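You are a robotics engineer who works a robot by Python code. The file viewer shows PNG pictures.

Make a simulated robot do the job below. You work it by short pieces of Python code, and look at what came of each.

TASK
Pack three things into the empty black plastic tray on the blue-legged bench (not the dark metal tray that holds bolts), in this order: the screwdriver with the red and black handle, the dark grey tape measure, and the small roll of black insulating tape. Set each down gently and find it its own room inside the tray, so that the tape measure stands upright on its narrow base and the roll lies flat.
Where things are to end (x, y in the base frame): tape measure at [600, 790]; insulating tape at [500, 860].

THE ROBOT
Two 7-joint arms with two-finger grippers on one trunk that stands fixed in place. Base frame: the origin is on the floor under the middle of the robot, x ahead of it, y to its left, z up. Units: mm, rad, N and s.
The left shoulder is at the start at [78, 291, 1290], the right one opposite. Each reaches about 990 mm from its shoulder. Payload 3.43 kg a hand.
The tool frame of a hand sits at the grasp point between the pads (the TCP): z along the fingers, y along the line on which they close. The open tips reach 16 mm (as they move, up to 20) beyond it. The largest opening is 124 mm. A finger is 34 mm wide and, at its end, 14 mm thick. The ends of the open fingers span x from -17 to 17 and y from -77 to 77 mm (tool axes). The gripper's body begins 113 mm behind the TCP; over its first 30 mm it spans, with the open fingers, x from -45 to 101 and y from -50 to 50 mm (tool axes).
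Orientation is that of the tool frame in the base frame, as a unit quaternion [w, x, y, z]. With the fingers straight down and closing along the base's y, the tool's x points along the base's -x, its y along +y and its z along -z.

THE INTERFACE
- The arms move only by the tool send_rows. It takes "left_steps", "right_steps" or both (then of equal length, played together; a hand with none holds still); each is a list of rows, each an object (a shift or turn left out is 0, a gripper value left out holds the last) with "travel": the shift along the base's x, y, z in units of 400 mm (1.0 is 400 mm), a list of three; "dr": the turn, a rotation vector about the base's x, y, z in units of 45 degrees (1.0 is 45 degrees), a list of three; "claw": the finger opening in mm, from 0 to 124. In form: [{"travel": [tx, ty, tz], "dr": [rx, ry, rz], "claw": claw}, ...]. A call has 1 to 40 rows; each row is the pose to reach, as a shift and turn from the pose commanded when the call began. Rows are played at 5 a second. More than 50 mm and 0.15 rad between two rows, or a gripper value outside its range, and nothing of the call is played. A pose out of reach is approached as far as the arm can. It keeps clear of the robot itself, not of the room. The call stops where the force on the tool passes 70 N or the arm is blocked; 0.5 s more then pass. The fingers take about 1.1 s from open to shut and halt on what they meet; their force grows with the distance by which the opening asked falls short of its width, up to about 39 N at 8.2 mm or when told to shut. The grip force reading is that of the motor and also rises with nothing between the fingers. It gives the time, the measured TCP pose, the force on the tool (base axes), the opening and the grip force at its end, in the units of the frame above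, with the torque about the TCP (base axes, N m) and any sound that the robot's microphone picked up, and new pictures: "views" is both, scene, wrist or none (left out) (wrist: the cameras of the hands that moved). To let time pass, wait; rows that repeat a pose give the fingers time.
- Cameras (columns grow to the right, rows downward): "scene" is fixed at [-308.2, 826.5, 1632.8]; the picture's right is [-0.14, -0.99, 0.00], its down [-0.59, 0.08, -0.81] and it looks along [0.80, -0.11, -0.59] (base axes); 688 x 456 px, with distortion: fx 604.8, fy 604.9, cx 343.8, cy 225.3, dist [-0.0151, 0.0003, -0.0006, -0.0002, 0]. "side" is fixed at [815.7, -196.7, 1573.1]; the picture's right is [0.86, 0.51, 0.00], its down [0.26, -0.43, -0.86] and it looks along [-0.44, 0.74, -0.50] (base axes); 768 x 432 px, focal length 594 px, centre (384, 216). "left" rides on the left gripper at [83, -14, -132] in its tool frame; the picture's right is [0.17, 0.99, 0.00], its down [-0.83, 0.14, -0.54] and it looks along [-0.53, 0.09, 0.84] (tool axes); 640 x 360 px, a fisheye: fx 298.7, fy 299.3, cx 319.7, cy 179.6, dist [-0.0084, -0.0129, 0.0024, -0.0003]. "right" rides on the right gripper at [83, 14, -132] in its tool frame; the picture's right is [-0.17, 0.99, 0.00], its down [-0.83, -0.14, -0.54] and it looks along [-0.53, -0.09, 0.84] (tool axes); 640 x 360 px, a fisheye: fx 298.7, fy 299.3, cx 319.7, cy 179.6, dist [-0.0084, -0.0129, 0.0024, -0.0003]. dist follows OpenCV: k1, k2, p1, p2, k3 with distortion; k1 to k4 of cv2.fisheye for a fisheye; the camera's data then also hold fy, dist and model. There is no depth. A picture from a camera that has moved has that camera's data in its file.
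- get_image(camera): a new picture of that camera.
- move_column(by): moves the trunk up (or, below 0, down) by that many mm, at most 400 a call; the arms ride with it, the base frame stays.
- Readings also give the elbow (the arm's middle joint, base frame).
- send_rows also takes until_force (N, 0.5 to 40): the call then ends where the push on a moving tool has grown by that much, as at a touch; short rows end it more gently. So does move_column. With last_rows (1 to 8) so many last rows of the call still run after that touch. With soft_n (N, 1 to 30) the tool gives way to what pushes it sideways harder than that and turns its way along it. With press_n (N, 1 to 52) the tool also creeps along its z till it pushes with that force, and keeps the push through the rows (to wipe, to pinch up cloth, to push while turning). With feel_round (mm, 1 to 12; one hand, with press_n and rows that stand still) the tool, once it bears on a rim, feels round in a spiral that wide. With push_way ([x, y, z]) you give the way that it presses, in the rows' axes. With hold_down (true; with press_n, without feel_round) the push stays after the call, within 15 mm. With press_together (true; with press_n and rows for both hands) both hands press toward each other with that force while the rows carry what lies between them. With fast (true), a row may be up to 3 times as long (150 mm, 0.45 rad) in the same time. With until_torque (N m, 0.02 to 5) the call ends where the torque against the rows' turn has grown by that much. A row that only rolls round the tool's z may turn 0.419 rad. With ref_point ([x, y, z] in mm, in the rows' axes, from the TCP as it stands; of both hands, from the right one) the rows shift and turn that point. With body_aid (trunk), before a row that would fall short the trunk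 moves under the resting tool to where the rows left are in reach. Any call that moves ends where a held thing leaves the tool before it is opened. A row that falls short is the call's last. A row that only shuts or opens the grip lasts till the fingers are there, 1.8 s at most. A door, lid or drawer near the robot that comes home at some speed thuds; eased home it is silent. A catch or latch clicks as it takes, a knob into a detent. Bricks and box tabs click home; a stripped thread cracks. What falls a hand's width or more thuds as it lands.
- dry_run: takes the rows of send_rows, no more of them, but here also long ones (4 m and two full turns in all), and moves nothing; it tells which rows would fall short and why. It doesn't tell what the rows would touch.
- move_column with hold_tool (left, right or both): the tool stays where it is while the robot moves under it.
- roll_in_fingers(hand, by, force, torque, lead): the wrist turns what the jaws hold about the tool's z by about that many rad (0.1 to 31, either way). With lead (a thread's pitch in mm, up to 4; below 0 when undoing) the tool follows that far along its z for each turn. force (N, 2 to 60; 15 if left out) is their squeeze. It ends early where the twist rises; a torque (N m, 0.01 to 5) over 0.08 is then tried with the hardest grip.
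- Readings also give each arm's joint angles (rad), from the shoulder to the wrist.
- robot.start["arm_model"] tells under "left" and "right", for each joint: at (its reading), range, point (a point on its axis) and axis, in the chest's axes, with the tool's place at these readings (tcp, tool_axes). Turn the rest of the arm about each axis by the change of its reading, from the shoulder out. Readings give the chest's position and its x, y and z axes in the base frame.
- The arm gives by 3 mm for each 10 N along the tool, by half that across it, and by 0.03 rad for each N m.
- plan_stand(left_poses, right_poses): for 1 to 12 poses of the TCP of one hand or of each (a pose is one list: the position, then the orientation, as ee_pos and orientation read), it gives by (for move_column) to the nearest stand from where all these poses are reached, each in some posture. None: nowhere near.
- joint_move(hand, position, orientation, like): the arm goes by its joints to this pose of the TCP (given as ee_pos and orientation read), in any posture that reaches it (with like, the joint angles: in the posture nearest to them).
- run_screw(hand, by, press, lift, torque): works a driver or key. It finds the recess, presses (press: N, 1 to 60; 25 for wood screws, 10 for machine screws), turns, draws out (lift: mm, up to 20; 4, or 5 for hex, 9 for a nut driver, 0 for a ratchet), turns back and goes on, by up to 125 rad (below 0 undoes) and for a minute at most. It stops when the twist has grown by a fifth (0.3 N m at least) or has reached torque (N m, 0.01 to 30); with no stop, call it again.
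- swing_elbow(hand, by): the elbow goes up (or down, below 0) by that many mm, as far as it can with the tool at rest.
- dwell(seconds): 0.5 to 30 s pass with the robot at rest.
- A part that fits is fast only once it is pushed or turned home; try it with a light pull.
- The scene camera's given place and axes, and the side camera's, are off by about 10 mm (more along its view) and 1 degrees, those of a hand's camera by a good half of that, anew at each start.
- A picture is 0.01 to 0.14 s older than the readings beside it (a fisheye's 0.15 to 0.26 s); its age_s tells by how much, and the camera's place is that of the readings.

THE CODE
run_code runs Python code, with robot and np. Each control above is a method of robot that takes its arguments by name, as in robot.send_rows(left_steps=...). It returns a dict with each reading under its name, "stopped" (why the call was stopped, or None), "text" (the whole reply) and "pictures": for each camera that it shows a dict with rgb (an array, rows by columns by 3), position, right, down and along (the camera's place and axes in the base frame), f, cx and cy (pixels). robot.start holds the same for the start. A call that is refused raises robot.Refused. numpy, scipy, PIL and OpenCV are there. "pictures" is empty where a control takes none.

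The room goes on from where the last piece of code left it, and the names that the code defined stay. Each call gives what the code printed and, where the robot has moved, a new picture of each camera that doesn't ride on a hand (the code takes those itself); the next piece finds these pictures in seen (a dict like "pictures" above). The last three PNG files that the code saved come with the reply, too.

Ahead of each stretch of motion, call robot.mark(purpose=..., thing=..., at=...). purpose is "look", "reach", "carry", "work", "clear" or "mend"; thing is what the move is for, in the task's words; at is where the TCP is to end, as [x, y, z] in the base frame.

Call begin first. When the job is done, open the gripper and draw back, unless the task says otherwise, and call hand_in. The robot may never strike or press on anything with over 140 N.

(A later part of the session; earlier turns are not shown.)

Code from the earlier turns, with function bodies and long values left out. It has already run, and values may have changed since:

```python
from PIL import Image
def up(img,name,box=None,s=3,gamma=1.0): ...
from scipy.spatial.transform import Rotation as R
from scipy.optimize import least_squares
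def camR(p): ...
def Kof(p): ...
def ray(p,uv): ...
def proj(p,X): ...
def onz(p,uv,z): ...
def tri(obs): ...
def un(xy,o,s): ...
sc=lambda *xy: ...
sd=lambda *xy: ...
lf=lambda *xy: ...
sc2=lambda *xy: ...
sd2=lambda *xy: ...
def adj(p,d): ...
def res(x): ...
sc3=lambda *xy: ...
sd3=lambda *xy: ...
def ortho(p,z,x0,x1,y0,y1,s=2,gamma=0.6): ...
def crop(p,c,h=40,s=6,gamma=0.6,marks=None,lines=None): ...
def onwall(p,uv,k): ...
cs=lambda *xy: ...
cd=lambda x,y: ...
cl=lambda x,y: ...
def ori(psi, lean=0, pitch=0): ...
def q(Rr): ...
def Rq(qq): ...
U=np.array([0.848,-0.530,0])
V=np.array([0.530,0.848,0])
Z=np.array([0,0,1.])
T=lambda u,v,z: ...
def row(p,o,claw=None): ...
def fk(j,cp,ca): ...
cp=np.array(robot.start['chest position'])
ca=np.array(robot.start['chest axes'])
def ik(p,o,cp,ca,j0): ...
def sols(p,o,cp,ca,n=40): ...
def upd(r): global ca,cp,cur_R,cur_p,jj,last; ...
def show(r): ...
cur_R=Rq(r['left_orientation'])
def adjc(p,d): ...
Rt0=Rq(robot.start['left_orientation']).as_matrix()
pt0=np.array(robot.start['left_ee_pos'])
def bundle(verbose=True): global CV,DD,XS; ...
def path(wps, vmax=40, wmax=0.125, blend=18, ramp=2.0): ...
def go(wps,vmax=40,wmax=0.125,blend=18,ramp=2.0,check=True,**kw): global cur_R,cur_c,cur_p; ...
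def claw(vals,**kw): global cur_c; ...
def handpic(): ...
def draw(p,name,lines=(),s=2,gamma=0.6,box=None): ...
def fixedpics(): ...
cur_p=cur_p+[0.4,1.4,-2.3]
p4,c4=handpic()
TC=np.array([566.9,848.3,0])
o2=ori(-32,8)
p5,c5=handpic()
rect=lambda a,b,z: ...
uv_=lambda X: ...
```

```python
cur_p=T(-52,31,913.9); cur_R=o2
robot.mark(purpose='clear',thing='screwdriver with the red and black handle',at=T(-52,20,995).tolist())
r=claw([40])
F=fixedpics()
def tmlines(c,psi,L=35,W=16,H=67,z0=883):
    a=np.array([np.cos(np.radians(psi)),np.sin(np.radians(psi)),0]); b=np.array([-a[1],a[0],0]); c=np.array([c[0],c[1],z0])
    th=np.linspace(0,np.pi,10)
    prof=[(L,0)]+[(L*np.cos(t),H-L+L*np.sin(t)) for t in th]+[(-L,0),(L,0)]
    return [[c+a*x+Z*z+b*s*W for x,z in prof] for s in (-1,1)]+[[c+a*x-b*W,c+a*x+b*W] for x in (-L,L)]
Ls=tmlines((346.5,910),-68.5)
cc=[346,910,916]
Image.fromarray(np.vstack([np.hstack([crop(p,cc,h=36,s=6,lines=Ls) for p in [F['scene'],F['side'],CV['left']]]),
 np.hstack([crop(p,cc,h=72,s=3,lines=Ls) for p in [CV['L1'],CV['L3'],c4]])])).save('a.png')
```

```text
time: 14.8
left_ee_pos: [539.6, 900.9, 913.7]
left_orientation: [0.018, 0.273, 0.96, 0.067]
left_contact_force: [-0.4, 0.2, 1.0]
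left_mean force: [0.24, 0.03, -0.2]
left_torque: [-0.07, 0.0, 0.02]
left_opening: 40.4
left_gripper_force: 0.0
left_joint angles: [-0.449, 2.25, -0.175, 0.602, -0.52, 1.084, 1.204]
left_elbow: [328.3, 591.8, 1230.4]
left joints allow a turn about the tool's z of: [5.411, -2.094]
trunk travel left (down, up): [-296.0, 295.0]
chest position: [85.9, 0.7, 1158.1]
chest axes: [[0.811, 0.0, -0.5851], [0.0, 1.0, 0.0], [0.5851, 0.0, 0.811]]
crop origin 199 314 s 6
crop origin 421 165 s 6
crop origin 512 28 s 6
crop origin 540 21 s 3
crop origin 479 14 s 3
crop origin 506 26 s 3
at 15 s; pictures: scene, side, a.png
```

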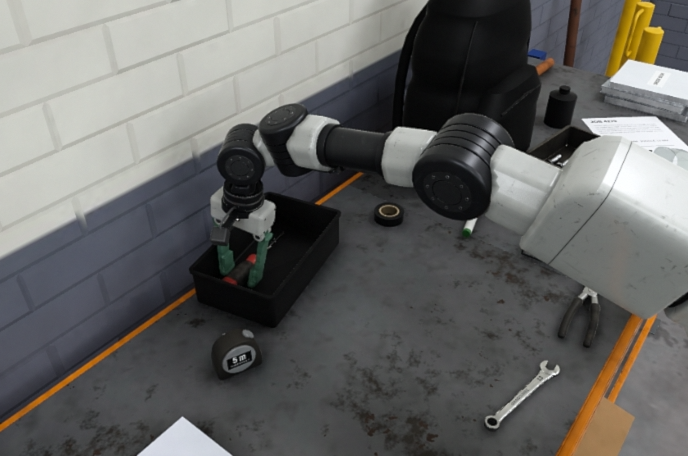

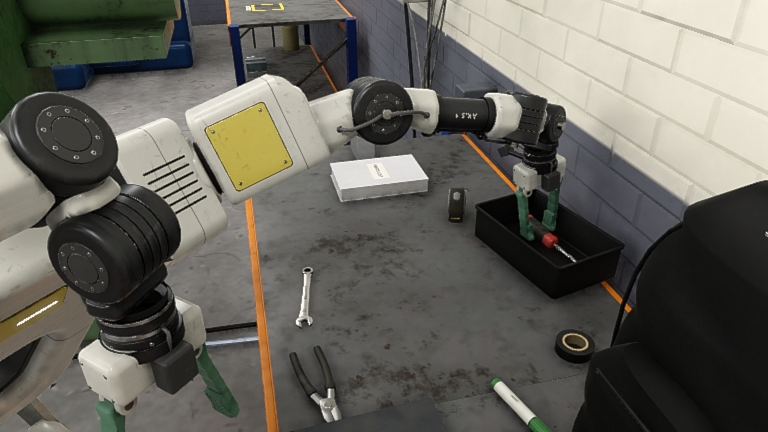

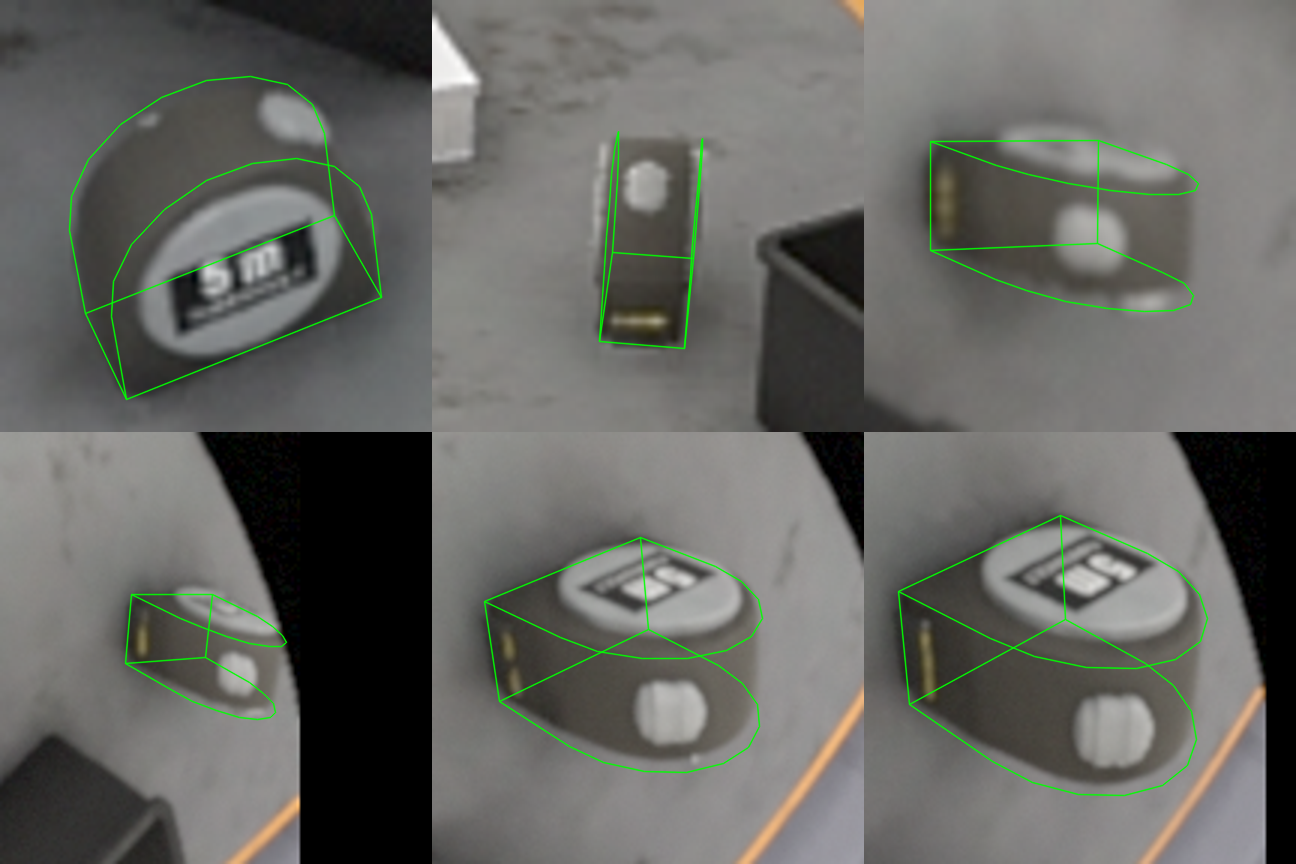

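```python
robot.mark(purpose='reach',thing='dark grey tape measure',at=[345.5,909.5,913])
o3=ori(-66)
r=go([(T(-52,24,965),o2,40),(T(-70,15,1003),ori(-35,7),44),([375,908,1003],ori(-62,1),68),([345.5,909.5,982],o3,68)],vmax=34,blend=14)
```

```text
time: 17.3
left_ee_pos: [346.2, 908.4, 979.9]
left_orientation: [0.0, 0.544, 0.839, 0.001]
left_contact_force: [-0.4, 0.5, 0.3]
left_torque: [-0.01, -0.01, 0.01]
left_opening: 66.8
left_gripper_force: 0.1
left_joint angles: [0.204, 2.243, -0.801, 1.03, -0.483, 1.114, 0.436]
left_elbow: [215.0, 606.7, 1337.2]
left joints allow a turn about the tool's z of: [4.887, -3.316]
trunk travel left (down, up): [-296.0, 295.0]
chest position: [85.9, 0.5, 1158.1]
chest axes: [[0.811, 0.0001, -0.5851], [-0.0001, 1.0, 0.0001], [0.5851, -0.0001, 0.811]]
rows 10 err [ 0.7 -1.1 -2.1] [ 0.002 -0.001  0.001]
at 17 s; pictures: scene, side
```

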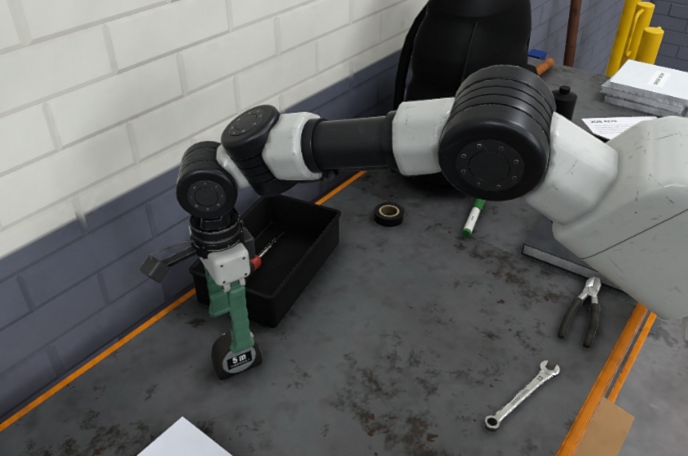

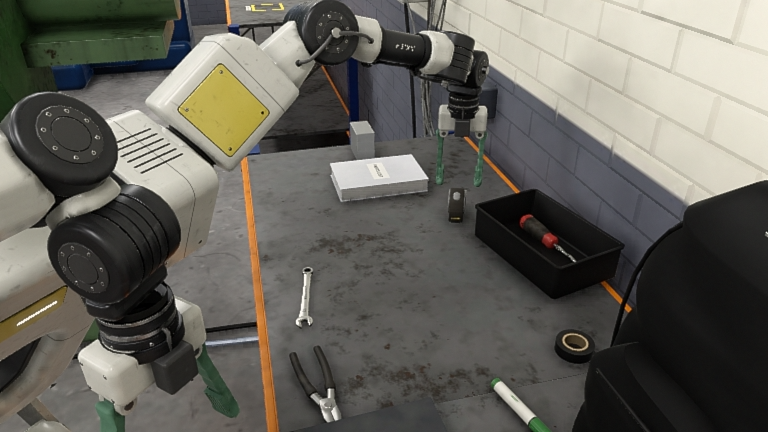

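```python
p6,c6=handpic()
draw(c6,'a.png',tmlines((345.5,909.5),-66,34,15,65),gamma=0.6,s=4,box=(180,30,460,240))
draw(c6,'b.png',gamma=0.5)
```

```text
at 17 s; pictures: a.png, b.png
```

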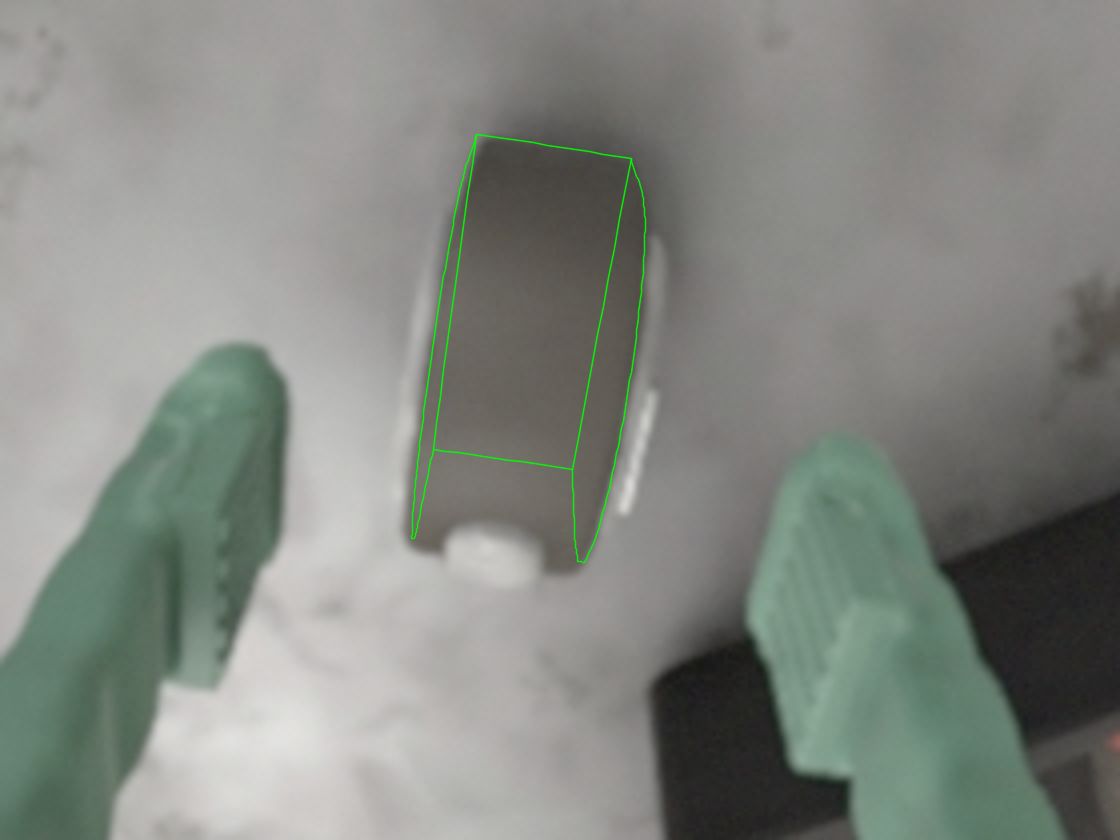

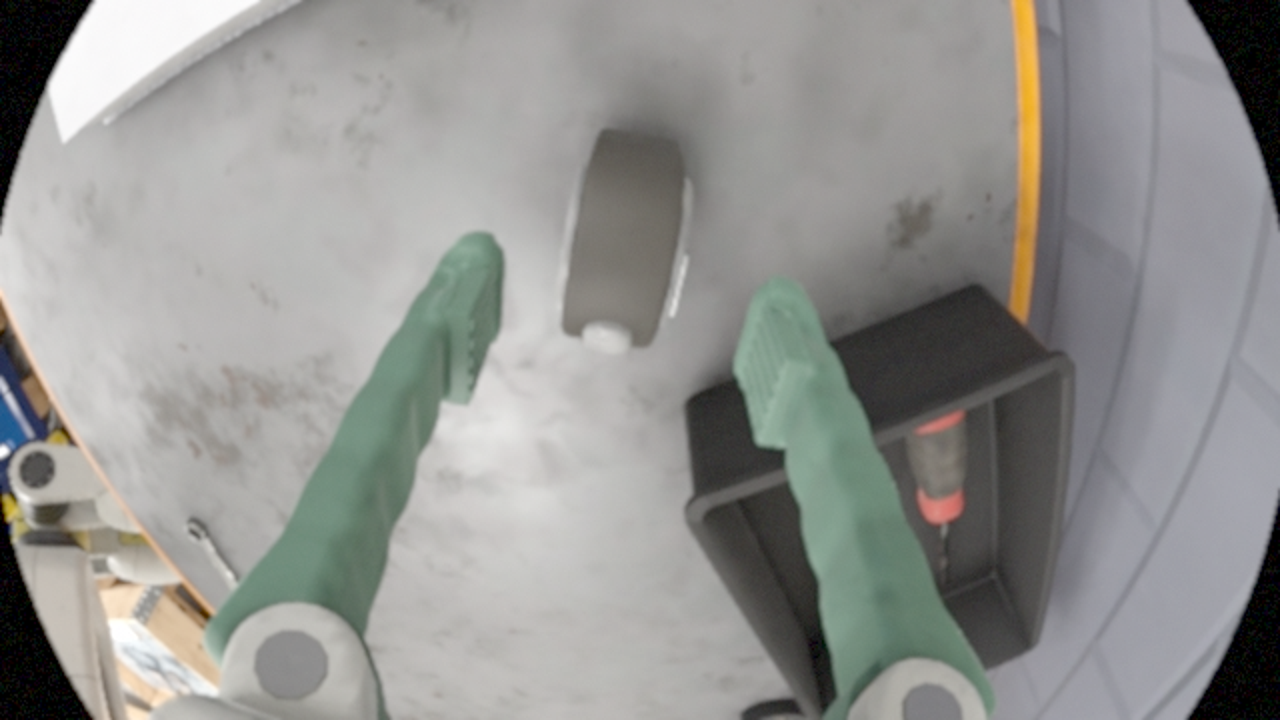

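```python
for uv,z in [((941,505),901),((938,450),903),((943,582),891)]: print('sd',uv_(onz(c6,lf(*uv),z)))
g=np.array([346.5,908.6,913])
robot.mark(purpose='reach',thing='dark grey tape measure',at=g.tolist())
r=go([(g,o3,56)],vmax=22,ramp=1.5)
F=fixedpics(); p7,c7=handpic()
draw(c7,'a.png',tmlines((346,908.5),-66,34,15,65),gamma=0.6)
```

```text
sd [ -2.7  32.4 901. ]
sd [-51.   33.9 903. ]
sd [100.3  31.5 891. ]
time: 18.7
left_ee_pos: [348.5, 908.2, 912.4]
left_orientation: [-0.001, 0.544, 0.839, 0.0]
left_contact_force: [0.6, 1.0, -0.5]
left_torque: [0.0, 0.01, 0.0]
left_opening: 56.7
left_gripper_force: 0.0
left_joint angles: [0.15, 2.159, -0.733, 1.061, -0.468, 0.991, 0.457]
left_elbow: [213.1, 624.4, 1309.0]
left joints allow a turn about the tool's z of: [4.887, -3.316]
trunk travel left (down, up): [-296.0, 295.0]
chest position: [85.9, 0.6, 1158.1]
chest axes: [[0.811, 0.0, -0.5851], [0.0, 1.0, 0.0001], [0.5851, 0.0, 0.811]]
rows 5 err [ 2.  -0.4 -0.6] [0.001 0.002 0.001]
at 19 s; pictures: scene, side, a.png
```

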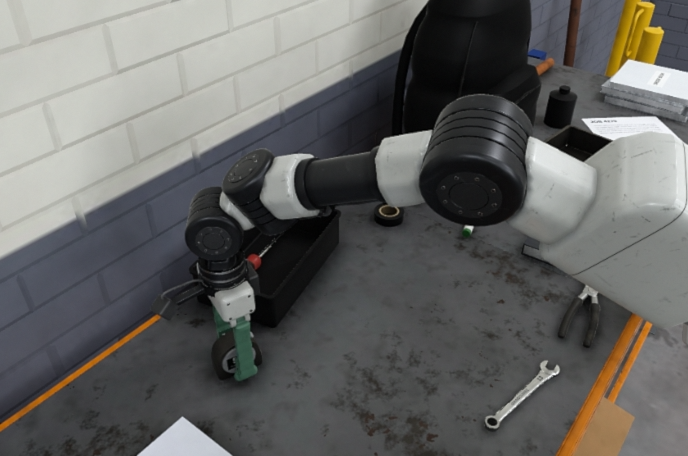

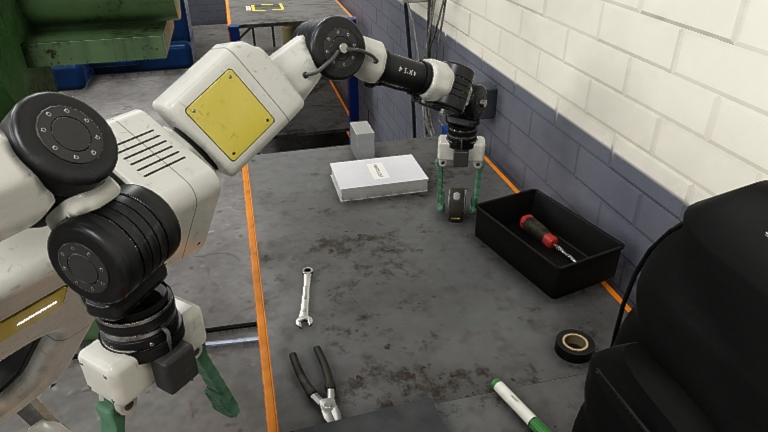

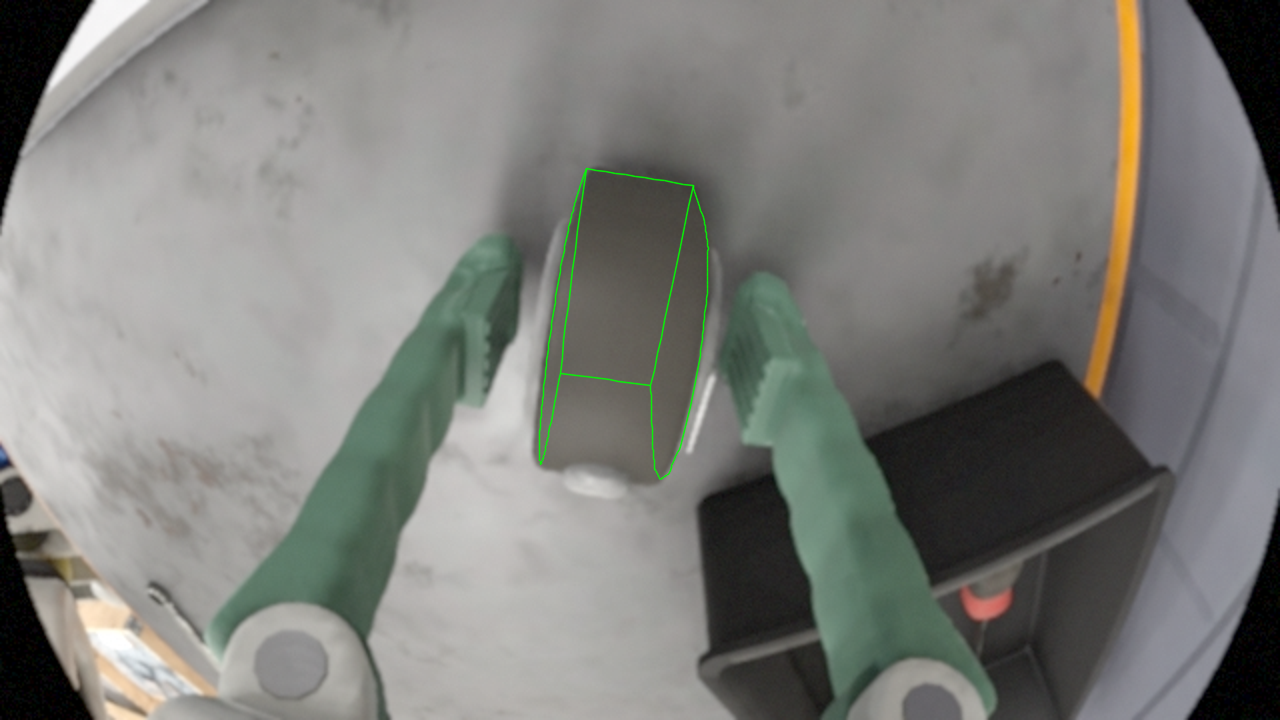

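```python
r=claw([28,28])
X,e=tri([(CV['scene'],np.array([516,76.])),(CV['side'],np.array([372.5,62]))]); print('camera box in tool',Rt0.T@(X-pt0),e)
Xt=Rt0.T@(X-pt0)
for psi in (-122,-110):
    W=T(59,-31,916)+ori(psi).apply(Xt); print(psi,'wall gap of box centre',(1611-W[0]-W[1])/2**.5)
p8,c8=handpic(); draw(c8,'a.png',tmlines((346,908.5),-66,34,15,65),gamma=0.6)
```

```text
time: 19.8
left_ee_pos: [348.4, 908.1, 912.4]
left_orientation: [-0.001, 0.544, 0.839, 0.0]
left_contact_force: [0.0, 0.0, 0.4]
left_mean force: [0.08, -0.18, -0.23]
left_torque: [0.03, 0.04, 0.0]
left_opening: 31.6
left_gripper_force: 14.5
left_joint angles: [0.15, 2.159, -0.733, 1.063, -0.468, 0.991, 0.457]
left_elbow: [213.1, 624.4, 1309.0]
left joints allow a turn about the tool's z of: [4.887, -3.316]
trunk travel left (down, up): [-296.0, 295.0]
chest position: [85.9, 0.7, 1158.1]
chest axes: [[0.811, 0.0, -0.5851], [0.0, 1.0, 0.0], [0.5851, 0.0, 0.811]]
camera box in tool [  92.90888321  -15.96199112 -153.51927198] [array([1. , 1.4]), array([ 1.1, -1. ])]
-122 wall gap of box centre 68.4539899900977
-110 wall gap of box centre 77.93274241306823
at 20 s; pictures: scene, side, a.png
```

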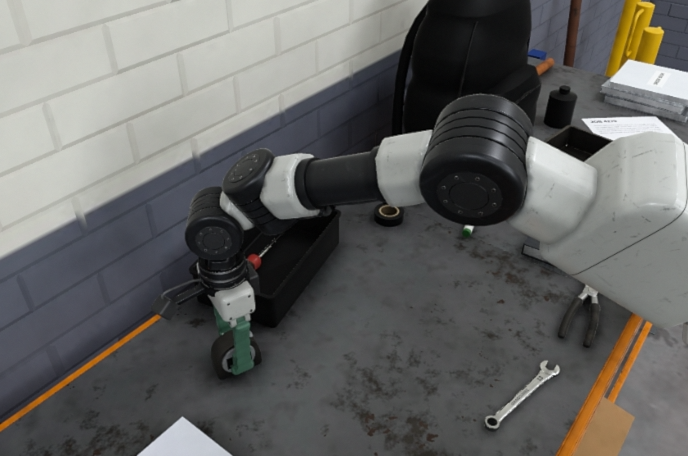

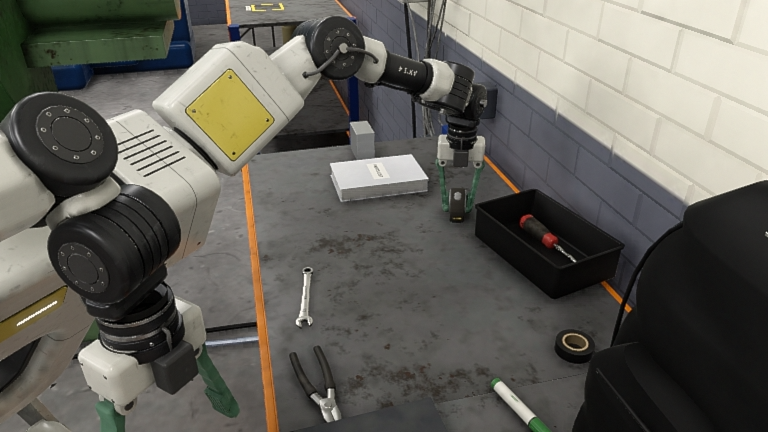

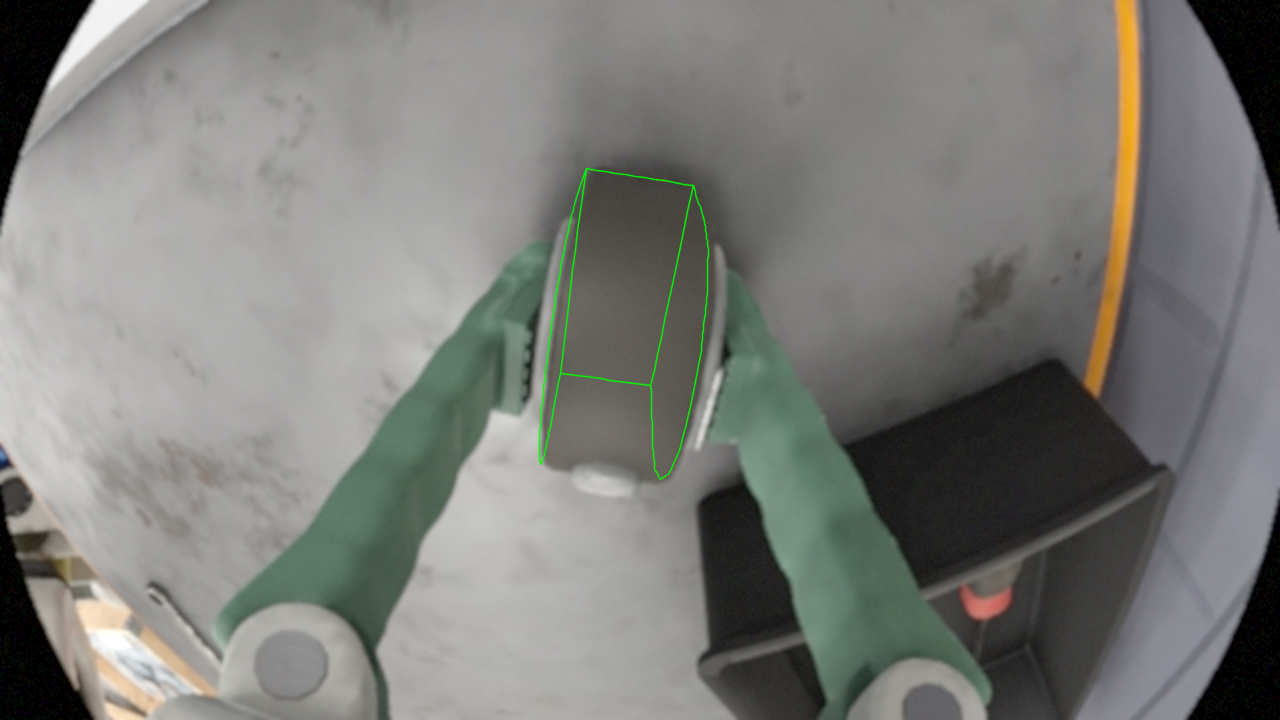

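```python
o4=ori(-121)
robot.mark(purpose='carry',thing='dark grey tape measure',at=T(59,-31,916).tolist())
cur_c=24
r=go([(cur_p+[0,0,75],cur_R,24),([385,892,1018],ori(-72),24),(T(40,-31,1016),ori(-119),24),(T(59,-31,998),o4,24)],vmax=34,blend=14)
```

```text
time: 23.1
left_ee_pos: [600.8, 790.8, 998.8]
left_orientation: [-0.002, 0.869, 0.494, 0.002]
left_contact_force: [0.7, -0.5, -1.8]
left_torque: [0.02, 0.0, 0.01]
left_opening: 31.6
left_gripper_force: 29.9
left_joint angles: [-0.288, 2.473, -0.41, 0.757, -0.131, 1.307, 0.141]
left_elbow: [355.6, 538.5, 1302.7]
left joints allow a turn about the tool's z of: [4.014, -3.491]
trunk travel left (down, up): [-296.0, 295.0]
chest position: [86.0, 1.0, 1158.1]
chest axes: [[0.8109, -0.0002, -0.5852], [0.0001, 1.0, -0.0003], [0.5852, 0.0002, 0.8109]]
rows 14 err [0.3 0.1 0.8] [ 0.005 -0.002  0.004]
at 23 s; pictures: scene, side
```

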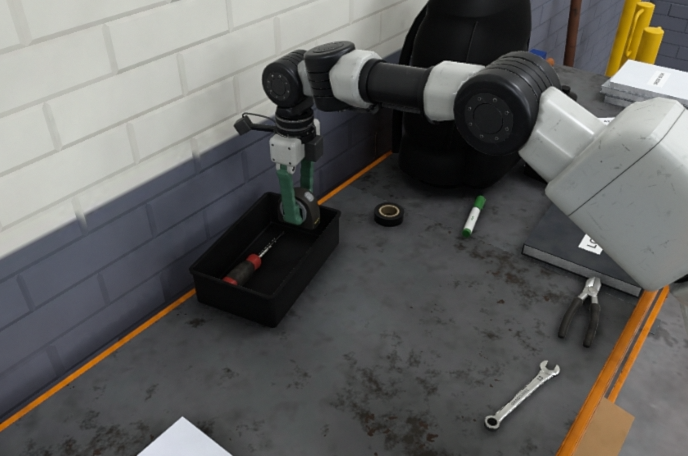

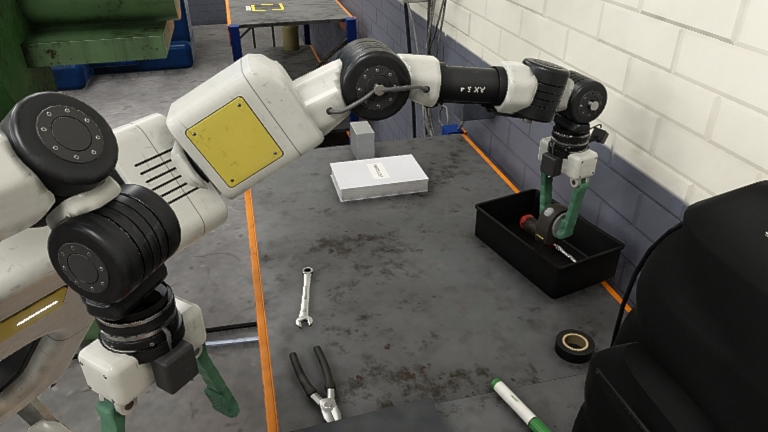

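```python
p9,c9=handpic(); F=fixedpics()
e=np.array(last['left_ee_pos']); print(uv_(e))
Ls=tmlines(e[:2],-121,34,15,65,z0=e[2]-29.4)
draw(c9,'a.png',Ls+[rect(125,77,956)],gamma=0.5)
Image.fromarray(np.hstack([crop(F[c],e-[0,0,30],h=60,s=5,lines=Ls+[rect(125,77,956)]) for c in ['scene','side']])).save('b.png')
```

```text
[ 59.2 -30.8 998.8]
crop origin 239 160 s 5
crop origin 494 176 s 5
at 23 s; pictures: a.png, b.png
```

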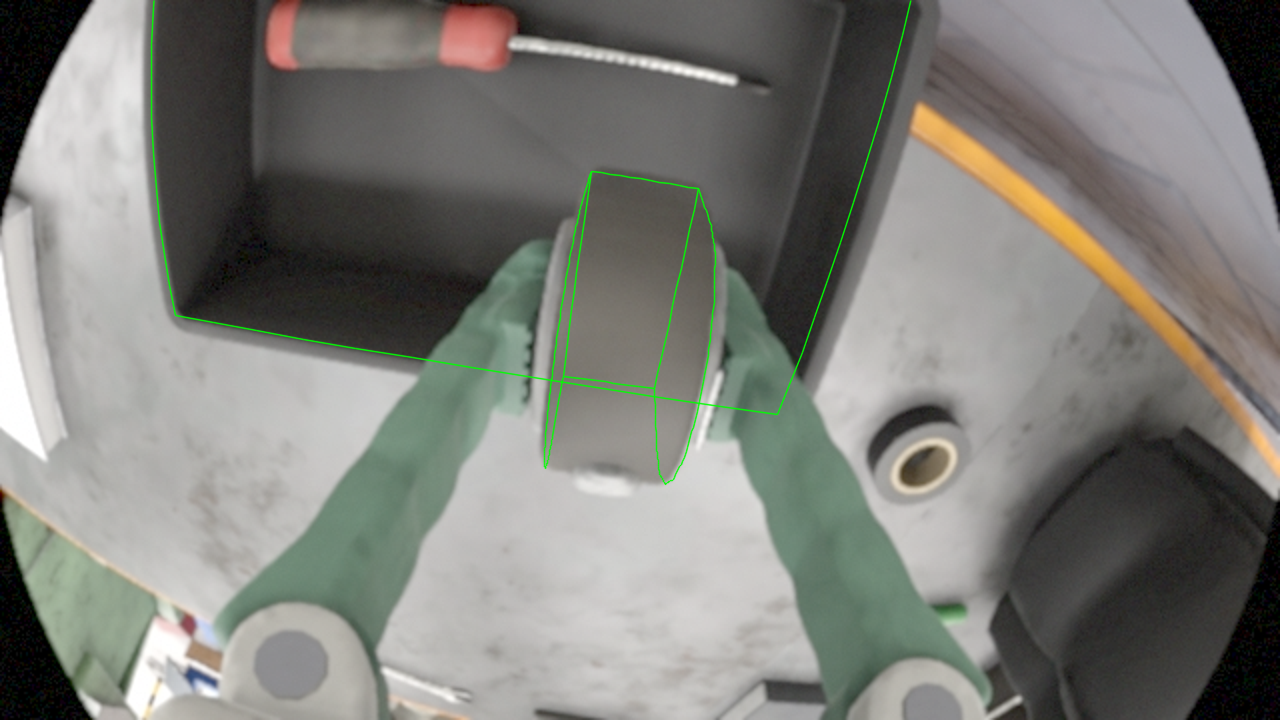

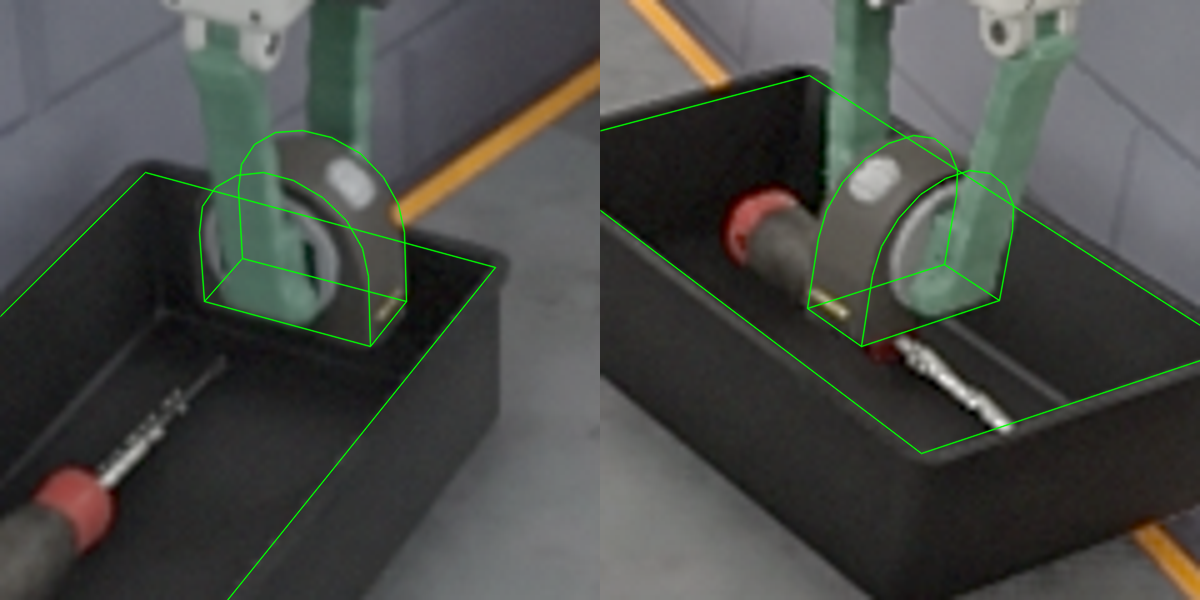

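```python
r=go([(T(59,-31,924),o4,None)],vmax=22,ramp=1.5)
r=go([(T(59,-31,911),o4,None)],vmax=2.5,ramp=0.5,until_force=2.5)
```

```text
time: 24.5
left_ee_pos: [600.8, 791.6, 922.3]
left_orientation: [-0.001, 0.869, 0.495, 0.001]
left_contact_force: [0.7, -0.2, -2.9]
left_torque: [0.02, -0.02, -0.01]
left_opening: 31.6
left_gripper_force: 30.3
left_joint angles: [-0.38, 2.435, -0.344, 0.812, -0.12, 1.173, 0.154]
left_elbow: [356.5, 549.6, 1274.0]
left joints allow a turn about the tool's z of: [4.189, -3.665]
trunk travel left (down, up): [-296.0, 295.0]
chest position: [87.1, 0.5, 1158.6]
chest axes: [[0.8109, -0.0001, -0.5852], [0.0, 1.0, -0.0002], [0.5852, 0.0001, 0.8109]]
rows 5 err [ 0.3  0.9 -1.7] [ 0.003 -0.001  0.006]
time: 26.0
left_ee_pos: [601.9, 791.1, 916.5]
left_orientation: [-0.001, 0.869, 0.495, 0.001]
left_contact_force: [0.5, -0.5, -2.5]
left_torque: [-0.01, 0.01, -0.01]
left_opening: 31.6
left_gripper_force: 30.0
left_joint angles: [-0.391, 2.431, -0.337, 0.81, -0.119, 1.166, 0.155]
left_elbow: [358.9, 548.9, 1270.6]
left joints allow a turn about the tool's z of: [4.189, -3.665]
trunk travel left (down, up): [-296.0, 295.0]
chest position: [86.9, 0.4, 1158.6]
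chest axes: [[0.8109, -0.0001, -0.5851], [0.0, 1.0, -0.0001], [0.5851, 0.0001, 0.8109]]
stopped in row 5 (left hand): the force on the tool changed by as much as was asked; the commanded pose now lies on the row's line, as far along as the tool got
STOPPED stopped in row 5 (left hand): the force on the tool changed by as much as was asked; the commanded pose now lies on the row's line, as far along as the tool got
at 26 s; pictures: scene, side
```

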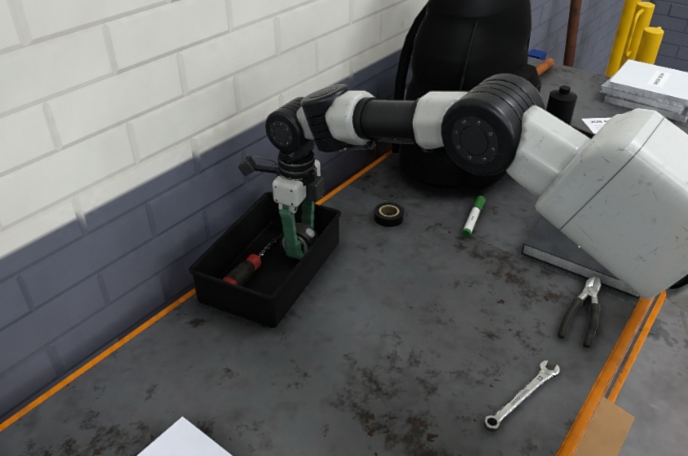

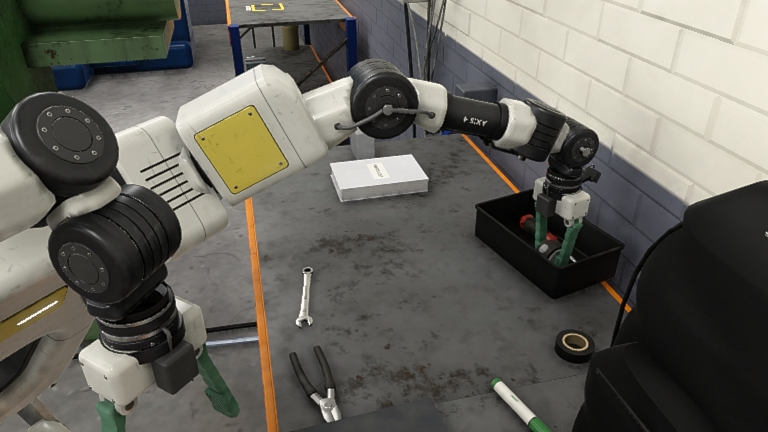

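```python
cur_p=T(59,-31,916.5); cur_R=o4
robot.mark(purpose='clear',thing='dark grey tape measure',at=T(59,-31,1000).tolist())
pp=cur_p-[0,0,0.7]
r=robot.send_rows(left_steps=[row(pp,o4,28),row(pp,o4,36),row(pp,o4,52)]); upd(r); show(r); cur_p=pp; cur_c=52
print('roll from last hand picture',onz(c9,lf(923,465),901.5))
RC=np.array([703.8,600.3,0])
for psi in (-121,-100):
    oo=ori(psi)
    wp=[(cur_p+[0,0,65],o4,52),(T(75,-70,1005),o4,60),(RC+[-12,22,985],oo,86),(RC+[0,0,945],oo,88),(RC+[0,0,904],oo,80),(RC+[0,0,960],oo,55),(T(100,-110,1000),oo,55),(T(-61,-30,1000),o4,55),(T(-61,-30,908),o4,55)]
    rows,end,G=path(wp,34,blend=14); print(psi,len(rows),robot.dry_run(left_steps=rows)['text'])
```

```text
time: 27.4
left_ee_pos: [602.2, 791.3, 916.9]
left_orientation: [-0.002, 0.869, 0.495, 0.001]
left_contact_force: [0.3, -0.4, 0.5]
left_mean force: [-0.06, 0.21, -0.28]
left_torque: [0.01, 0.03, 0.0]
left_opening: 51.7
left_gripper_force: 0.1
left_joint angles: [-0.393, 2.431, -0.335, 0.806, -0.119, 1.169, 0.155]
left_elbow: [358.9, 548.9, 1270.6]
left joints allow a turn about the tool's z of: [4.189, -3.665]
trunk travel left (down, up): [-296.0, 295.0]
chest position: [86.9, 0.3, 1158.6]
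chest axes: [[0.811, 0.0, -0.5851], [0.0, 1.0, 0.0], [0.5851, 0.0, 0.811]]
roll from last hand picture [704.75825627 601.70192259 901.5       ]
-121 27 left hand would fall short: row 8, 9, 10, 11, 12, 13, 14 (row 8: joint 2 at its end (1 is at the shoulder); short by 34.0 mm and 0.0 rad; another posture of the arm reaches the last pose; with body_aid the robot looks for a place from which the rows are in reach)
-100 27 left hand would fall short: row 8, 9, 10, 11, 12, 13, 14 (row 8: joint 2 at its end (1 is at the shoulder); short by 34.0 mm and 0.07 rad; another posture of the arm reaches the last pose; with body_aid the robot looks for a place from which the rows are in reach)
at 27 s; pictures: scene, side
```

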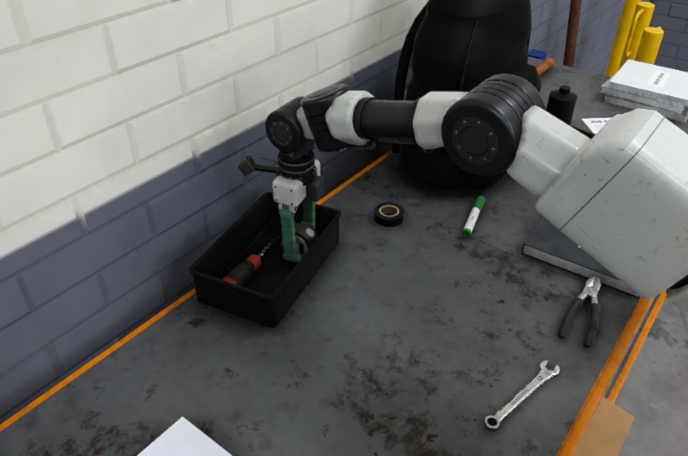

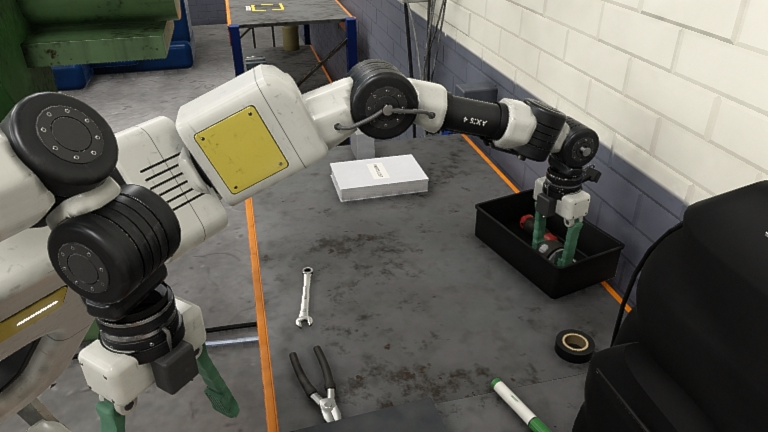

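```python
RC=np.array([704.2,600.8,0])
def ik5(p,o,j5,j0,cp_=None,ca_=None):
    cp_=cp if cp_ is None else cp_; ca_=ca if ca_ is None else ca_
    def f(x):
        j=np.r_[x[:4],j5,x[4:]]; a,b,_=fk(j,cp_,ca_); return np.r_[a-p,300*R.from_matrix(b@o.as_matrix().T).as_rotvec()]
    s=least_squares(f,np.r_[j0[:4],j0[5:]]); return np.r_[s.x[:4],j5,s.x[4:]],np.linalg.norm(s.fun)
for nm,p in [('roll',RC+[0,0,904]),('over',RC+[0,0,960]),('place',T(-61,-30,908))]:
    print(nm)
    for sgn in (1,-1):
        j=jj.copy()
        for j5 in sgn*np.array([0,.4,.8,1.0,1.2,1.3,1.4]):
            j,e=ik5(p,o4,j5,j); print('  ',j.round(2),round(e,1),fk(j,cp,ca)[2][3].round())
for wp in ([(T(58,-30,1000),o4),(RC+[0,0,990],o4),(RC+[0,0,904],o4)],[(T(58,-30,1000),ori(-122)),([707,601,990],ori(-122)),([707,601,904],ori(-122))]):
    print(robot.dry_run(left_steps=[row(p,o) for p,o in wp])['text'])
```

```text
roll
   [-0.4   2.73 -0.24  1.03  0.    1.04  0.55] 0.0 [ 418.  453. 1302.]
   [-0.43  2.77 -0.43  1.    0.4   1.02  0.85] 0.0 [ 426.  442. 1295.]
   [-0.51  2.8  -0.61  0.89  0.8   0.98  1.17] 0.0 [ 436.  438. 1275.]
   [-0.56  2.8  -0.7   0.8   1.    0.94  1.33] 0.0 [ 441.  441. 1259.]
   [-0.62  2.78 -0.79  0.67  1.2   0.88  1.52] 0.0 [ 443.  449. 1239.]
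   [-0.65  2.76 -0.83  0.58  1.3   0.85  1.62] 0.0 [ 443.  457. 1226.]
   [-0.7   2.71 -0.83  0.44  1.4   0.85  1.74] 0.0 [ 439.  472. 1208.]
   [-0.4   2.73 -0.24  1.03 -0.    1.04  0.55] 0.0 [ 418.  453. 1302.]
   [-0.41  2.67 -0.03  1.   -0.4   1.02  0.26] 0.0 [ 414.  466. 1295.]
   [-0.47  2.62  0.2   0.89 -0.8   0.98 -0.06] 0.0 [ 417.  477. 1275.]
   [-0.52  2.6   0.33  0.8  -1.    0.94 -0.23] 0.0 [ 421.  479. 1259.]
   [-0.59  2.6   0.48  0.67 -1.2   0.88 -0.41] 0.0 [ 429.  476. 1238.]
   [-0.63  2.61  0.55  0.58 -1.3   0.86 -0.51] 0.0 [ 436.  471. 1226.]
   [-0.69  2.64  0.6   0.44 -1.4   0.86 -0.64] 0.0 [ 446.  459. 1208.]
over
   [-0.32  2.75 -0.27  1.01  0.    1.13  0.55] 0.0 [ 406.  447. 1328.]
   [-0.35  2.78 -0.44  0.98  0.4   1.12  0.86] 0.0 [ 413.  441. 1321.]
   [-0.42  2.79 -0.59  0.87  0.8   1.09  1.17] 0.0 [ 423.  442. 1302.]
   [-0.47  2.77 -0.65  0.78  1.    1.07  1.34] 0.0 [ 427.  448. 1287.]
   [-0.52  2.74 -0.69  0.64  1.2   1.05  1.53] 0.0 [ 430.  460. 1266.]
   [-0.56  2.71 -0.68  0.54  1.3   1.07  1.64] 0.0 [ 429.  471. 1251.]
   [-0.63  2.64 -0.56  0.37  1.4   1.18  1.78] 0.0 [ 425.  491. 1224.]
   [-0.32  2.75 -0.27  1.01 -0.    1.13  0.55] 0.0 [ 406.  447. 1328.]
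   [-0.33  2.7  -0.09  0.98 -0.4   1.12  0.25] 0.0 [ 405.  457. 1321.]
   [-0.39  2.67  0.11  0.87 -0.8   1.09 -0.07] 0.0 [ 412.  464. 1302.]
   [-0.44  2.66  0.21  0.78 -1.    1.07 -0.24] 0.0 [ 419.  464. 1287.]
   [-0.51  2.67  0.31  0.64 -1.2   1.05 -0.43] 0.0 [ 430.  459. 1266.]
   [-0.56  2.68  0.34  0.54 -1.3   1.07 -0.54] 0.0 [ 438.  452. 1251.]
   [-0.64  2.73  0.27  0.37 -1.4   1.19 -0.67] 0.0 [ 453.  437. 1223.]
place
   [-0.24  2.32 -0.56  0.94  0.    1.09  0.07] 0.0 [ 310.  585. 1288.]
   [-0.29  2.34 -0.71  0.9   0.4   1.08  0.38] 0.0 [ 318.  583. 1281.]
   [-0.38  2.32 -0.82  0.78  0.8   1.05  0.71] 0.0 [ 322.  588. 1260.]
   [-0.45  2.29 -0.86  0.67  1.    1.04  0.89] 0.0 [ 320.  596. 1241.]
   [-0.54  2.22 -0.81  0.47  1.2   1.07  1.1 ] 0.0 [ 309.  611. 1212.]
   [-0.71  2.11 -0.45  0.19  1.3   1.31  1.24] 0.4 [ 289.  629. 1161.]
   [-0.7   2.12 -0.6   0.19  1.4   1.18  1.33] 6.2 [ 289.  629. 1167.]
   [-0.24  2.32 -0.56  0.94 -0.    1.09  0.07] 0.0 [ 310.  585. 1288.]
   [-0.23  2.28 -0.38  0.9  -0.4   1.08 -0.24] 0.0 [ 305.  592. 1281.]
   [-0.31  2.23 -0.14  0.78 -0.8   1.05 -0.57] 0.0 [ 308.  598. 1260.]
   [-0.39  2.21  0.01  0.66 -1.    1.04 -0.75] 0.0 [ 316.  599. 1241.]
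   [-0.54  2.23  0.15  0.47 -1.2   1.07 -0.96] 0.0 [ 335.  594. 1211.]
   [-0.76  2.28  0.11  0.19 -1.3   1.31 -1.1 ] 0.5 [ 358.  581. 1161.]
   [-0.74  2.27  0.23  0.19 -1.4   1.18 -1.19] 6.3 [ 358.  581. 1167.]
every row is in reach
every row is in reach
at 27 s; pictures: scene, side
```

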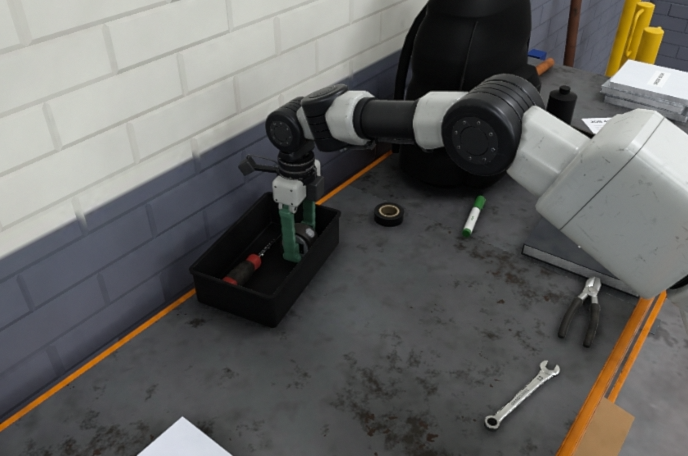

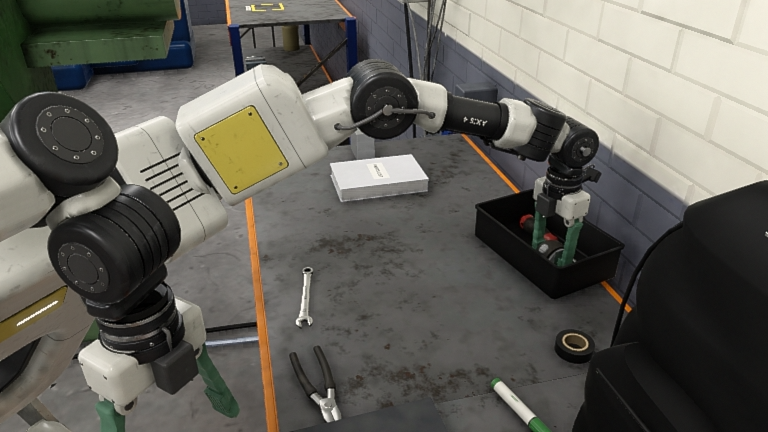

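```python
def rollplan(psi,pit,psi2=-121):
    oo=ori(psi,0,pit); op=ori(psi2,0,pit); tz=oo.as_matrix()[:,2]; tp=op.as_matrix()[:,2]
    a=np.radians(abs(pit)); h=17*np.sin(a)+19*np.cos(a)+2
    zc=900; d=(883+h-zc)/np.cos(a)
    g=RC+[0,0,zc]-d*tz; pl=T(-61,-30,zc+4)-d*tp
    wp=[(cur_p+[0,0,65],o4,52),(T(75,-70,1005),ori(-121+(psi+121)*.25,0,pit*.3),60),(g-75*tz+[-8,12,0],oo,86),(g-40*tz,oo,88),(g,oo,80),(g-50*tz,oo,55),(T(90,-115,1000),ori((psi+psi2)/2,0,pit),55),(pl+[0,0,85],op,55),(pl,op,55)]
    return wp,g,oo,pl,op
print(ori(-121,0,-15).as_matrix()[:,2])
for pit in (-10,-14,-18):
    for psi in (-180,-200,-220,-240):
        wp,g,oo,pl,op=rollplan(psi,pit)
        best=min((ik5(g,oo,j5,np.r_[jj[:6],jj[6]+np.radians(psi+121)])[0] for j5 in (-.4,-.7,-1.0,-1.2)),key=lambda j:j[1])
        rows,end,G=path(wp,45,0.145,blend=14,ramp=1)
        print(pit,psi,best.round(2),len(rows),robot.dry_run(left_steps=rows[:40])['text'][:130])
```

```text
[-0.13330166 -0.22185122 -0.96592583]
-10 -180 [-0.6   2.76 -0.12  0.66 -0.4   1.37 -0.79] 23 left hand would fall short: row 9, 10, 11, 12, 13 (row 9: joint 2 at its end (1 is at the shoulder); short by 11.0 mm and 0.052 ra
-10 -200 [-0.56  2.78 -0.15  0.75 -0.4   1.28 -1.11] 27 left hand would fall short: row 6, 7, 8, 9, 10, 11, 12, 13, 14, 15, 16, 17, 18, 19, 20 (row 6: joint 2 at its end (1 is at the sho
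-10 -220 [-0.55  2.79 -0.03  0.77 -0.7   1.17 -1.68] 32 left hand would fall short: row 7, 8, 9, 10, 11, 12, 13, 14, 15, 16, 17, 18, 19, 20, 21, 22, 23, 24 (row 7: joint 2 at its end (1 
-10 -240 [-0.62  2.74  0.29  0.63 -1.2   0.95 -2.44] 36 left hand would fall short: row 8, 9, 10, 11, 12, 13, 14, 15, 16, 17, 18, 19, 20, 21, 22, 23, 24, 25, 26, 27, 28 (row 8: joint 2 a
-14 -180 [-0.73  2.77 -0.17  0.43 -0.4   1.56 -0.8 ] 23 left hand would fall short: row 9, 10, 11, 12, 13, 21, 22, 23 (row 9: joint 2 at its end (1 is at the shoulder); short by 32.0 mm 
-14 -200 [-0.64  2.82 -0.2   0.62 -0.4   1.41 -1.12] 27 left hand would fall short: row 10, 11, 12, 13, 14, 15, 16, 24, 25, 26, 27 (row 10: joint 2 at its end (1 is at the shoulder); sho
-14 -220 [-0.61  2.84 -0.11  0.69 -0.7   1.26 -1.68] 32 left hand would fall short: row 13, 14, 15, 16, 17, 18, 19, 29, 30, 31, 32 (row 13: joint 2, 4 at its end (1 is at the shoulder); 
-14 -240 [-0.65  2.8   0.21  0.6  -1.2   0.99 -2.43] 36 left hand would fall short: row 14, 15, 16, 17, 18, 19, 20, 21, 33, 34, 35, 36 (row 14: joint 2, 4, 6 at its end (1 is at the shou
-18 -180 [-0.87  2.77 -0.22  0.18 -0.4   1.75 -0.81] 23 left hand would fall short: row 8, 9, 10, 11, 12, 13, 14, 20, 21, 22, 23 (row 8: joint 2, 4 at its end (1 is at the shoulder); sho
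-18 -200 [-0.76  2.83 -0.27  0.42 -0.4   1.57 -1.13] 27 left hand would fall short: row 10, 11, 12, 13, 14, 15, 16, 23, 24, 25, 26, 27 (row 10: joint 2, 4 at its end (1 is at the shoulde
-18 -220 [-0.9   2.88 -0.33  0.18 -1.    1.63 -2.  ] 32 left hand would fall short: row 12, 13, 14, 15, 16, 17, 18, 19, 20, 28, 29, 30, 31, 32 (row 12: joint 2, 4 at its end (1 is at the
-18 -240 [-0.6   2.85  0.04  0.72 -1.    1.05 -2.22] 36 left hand would fall short: row 13, 14, 15, 16, 17, 18, 19, 20, 21, 22, 32, 33, 34, 35, 36 (row 13: joint 2, 4, 6 at its end (1 is
at 27 s; pictures: scene, side
```

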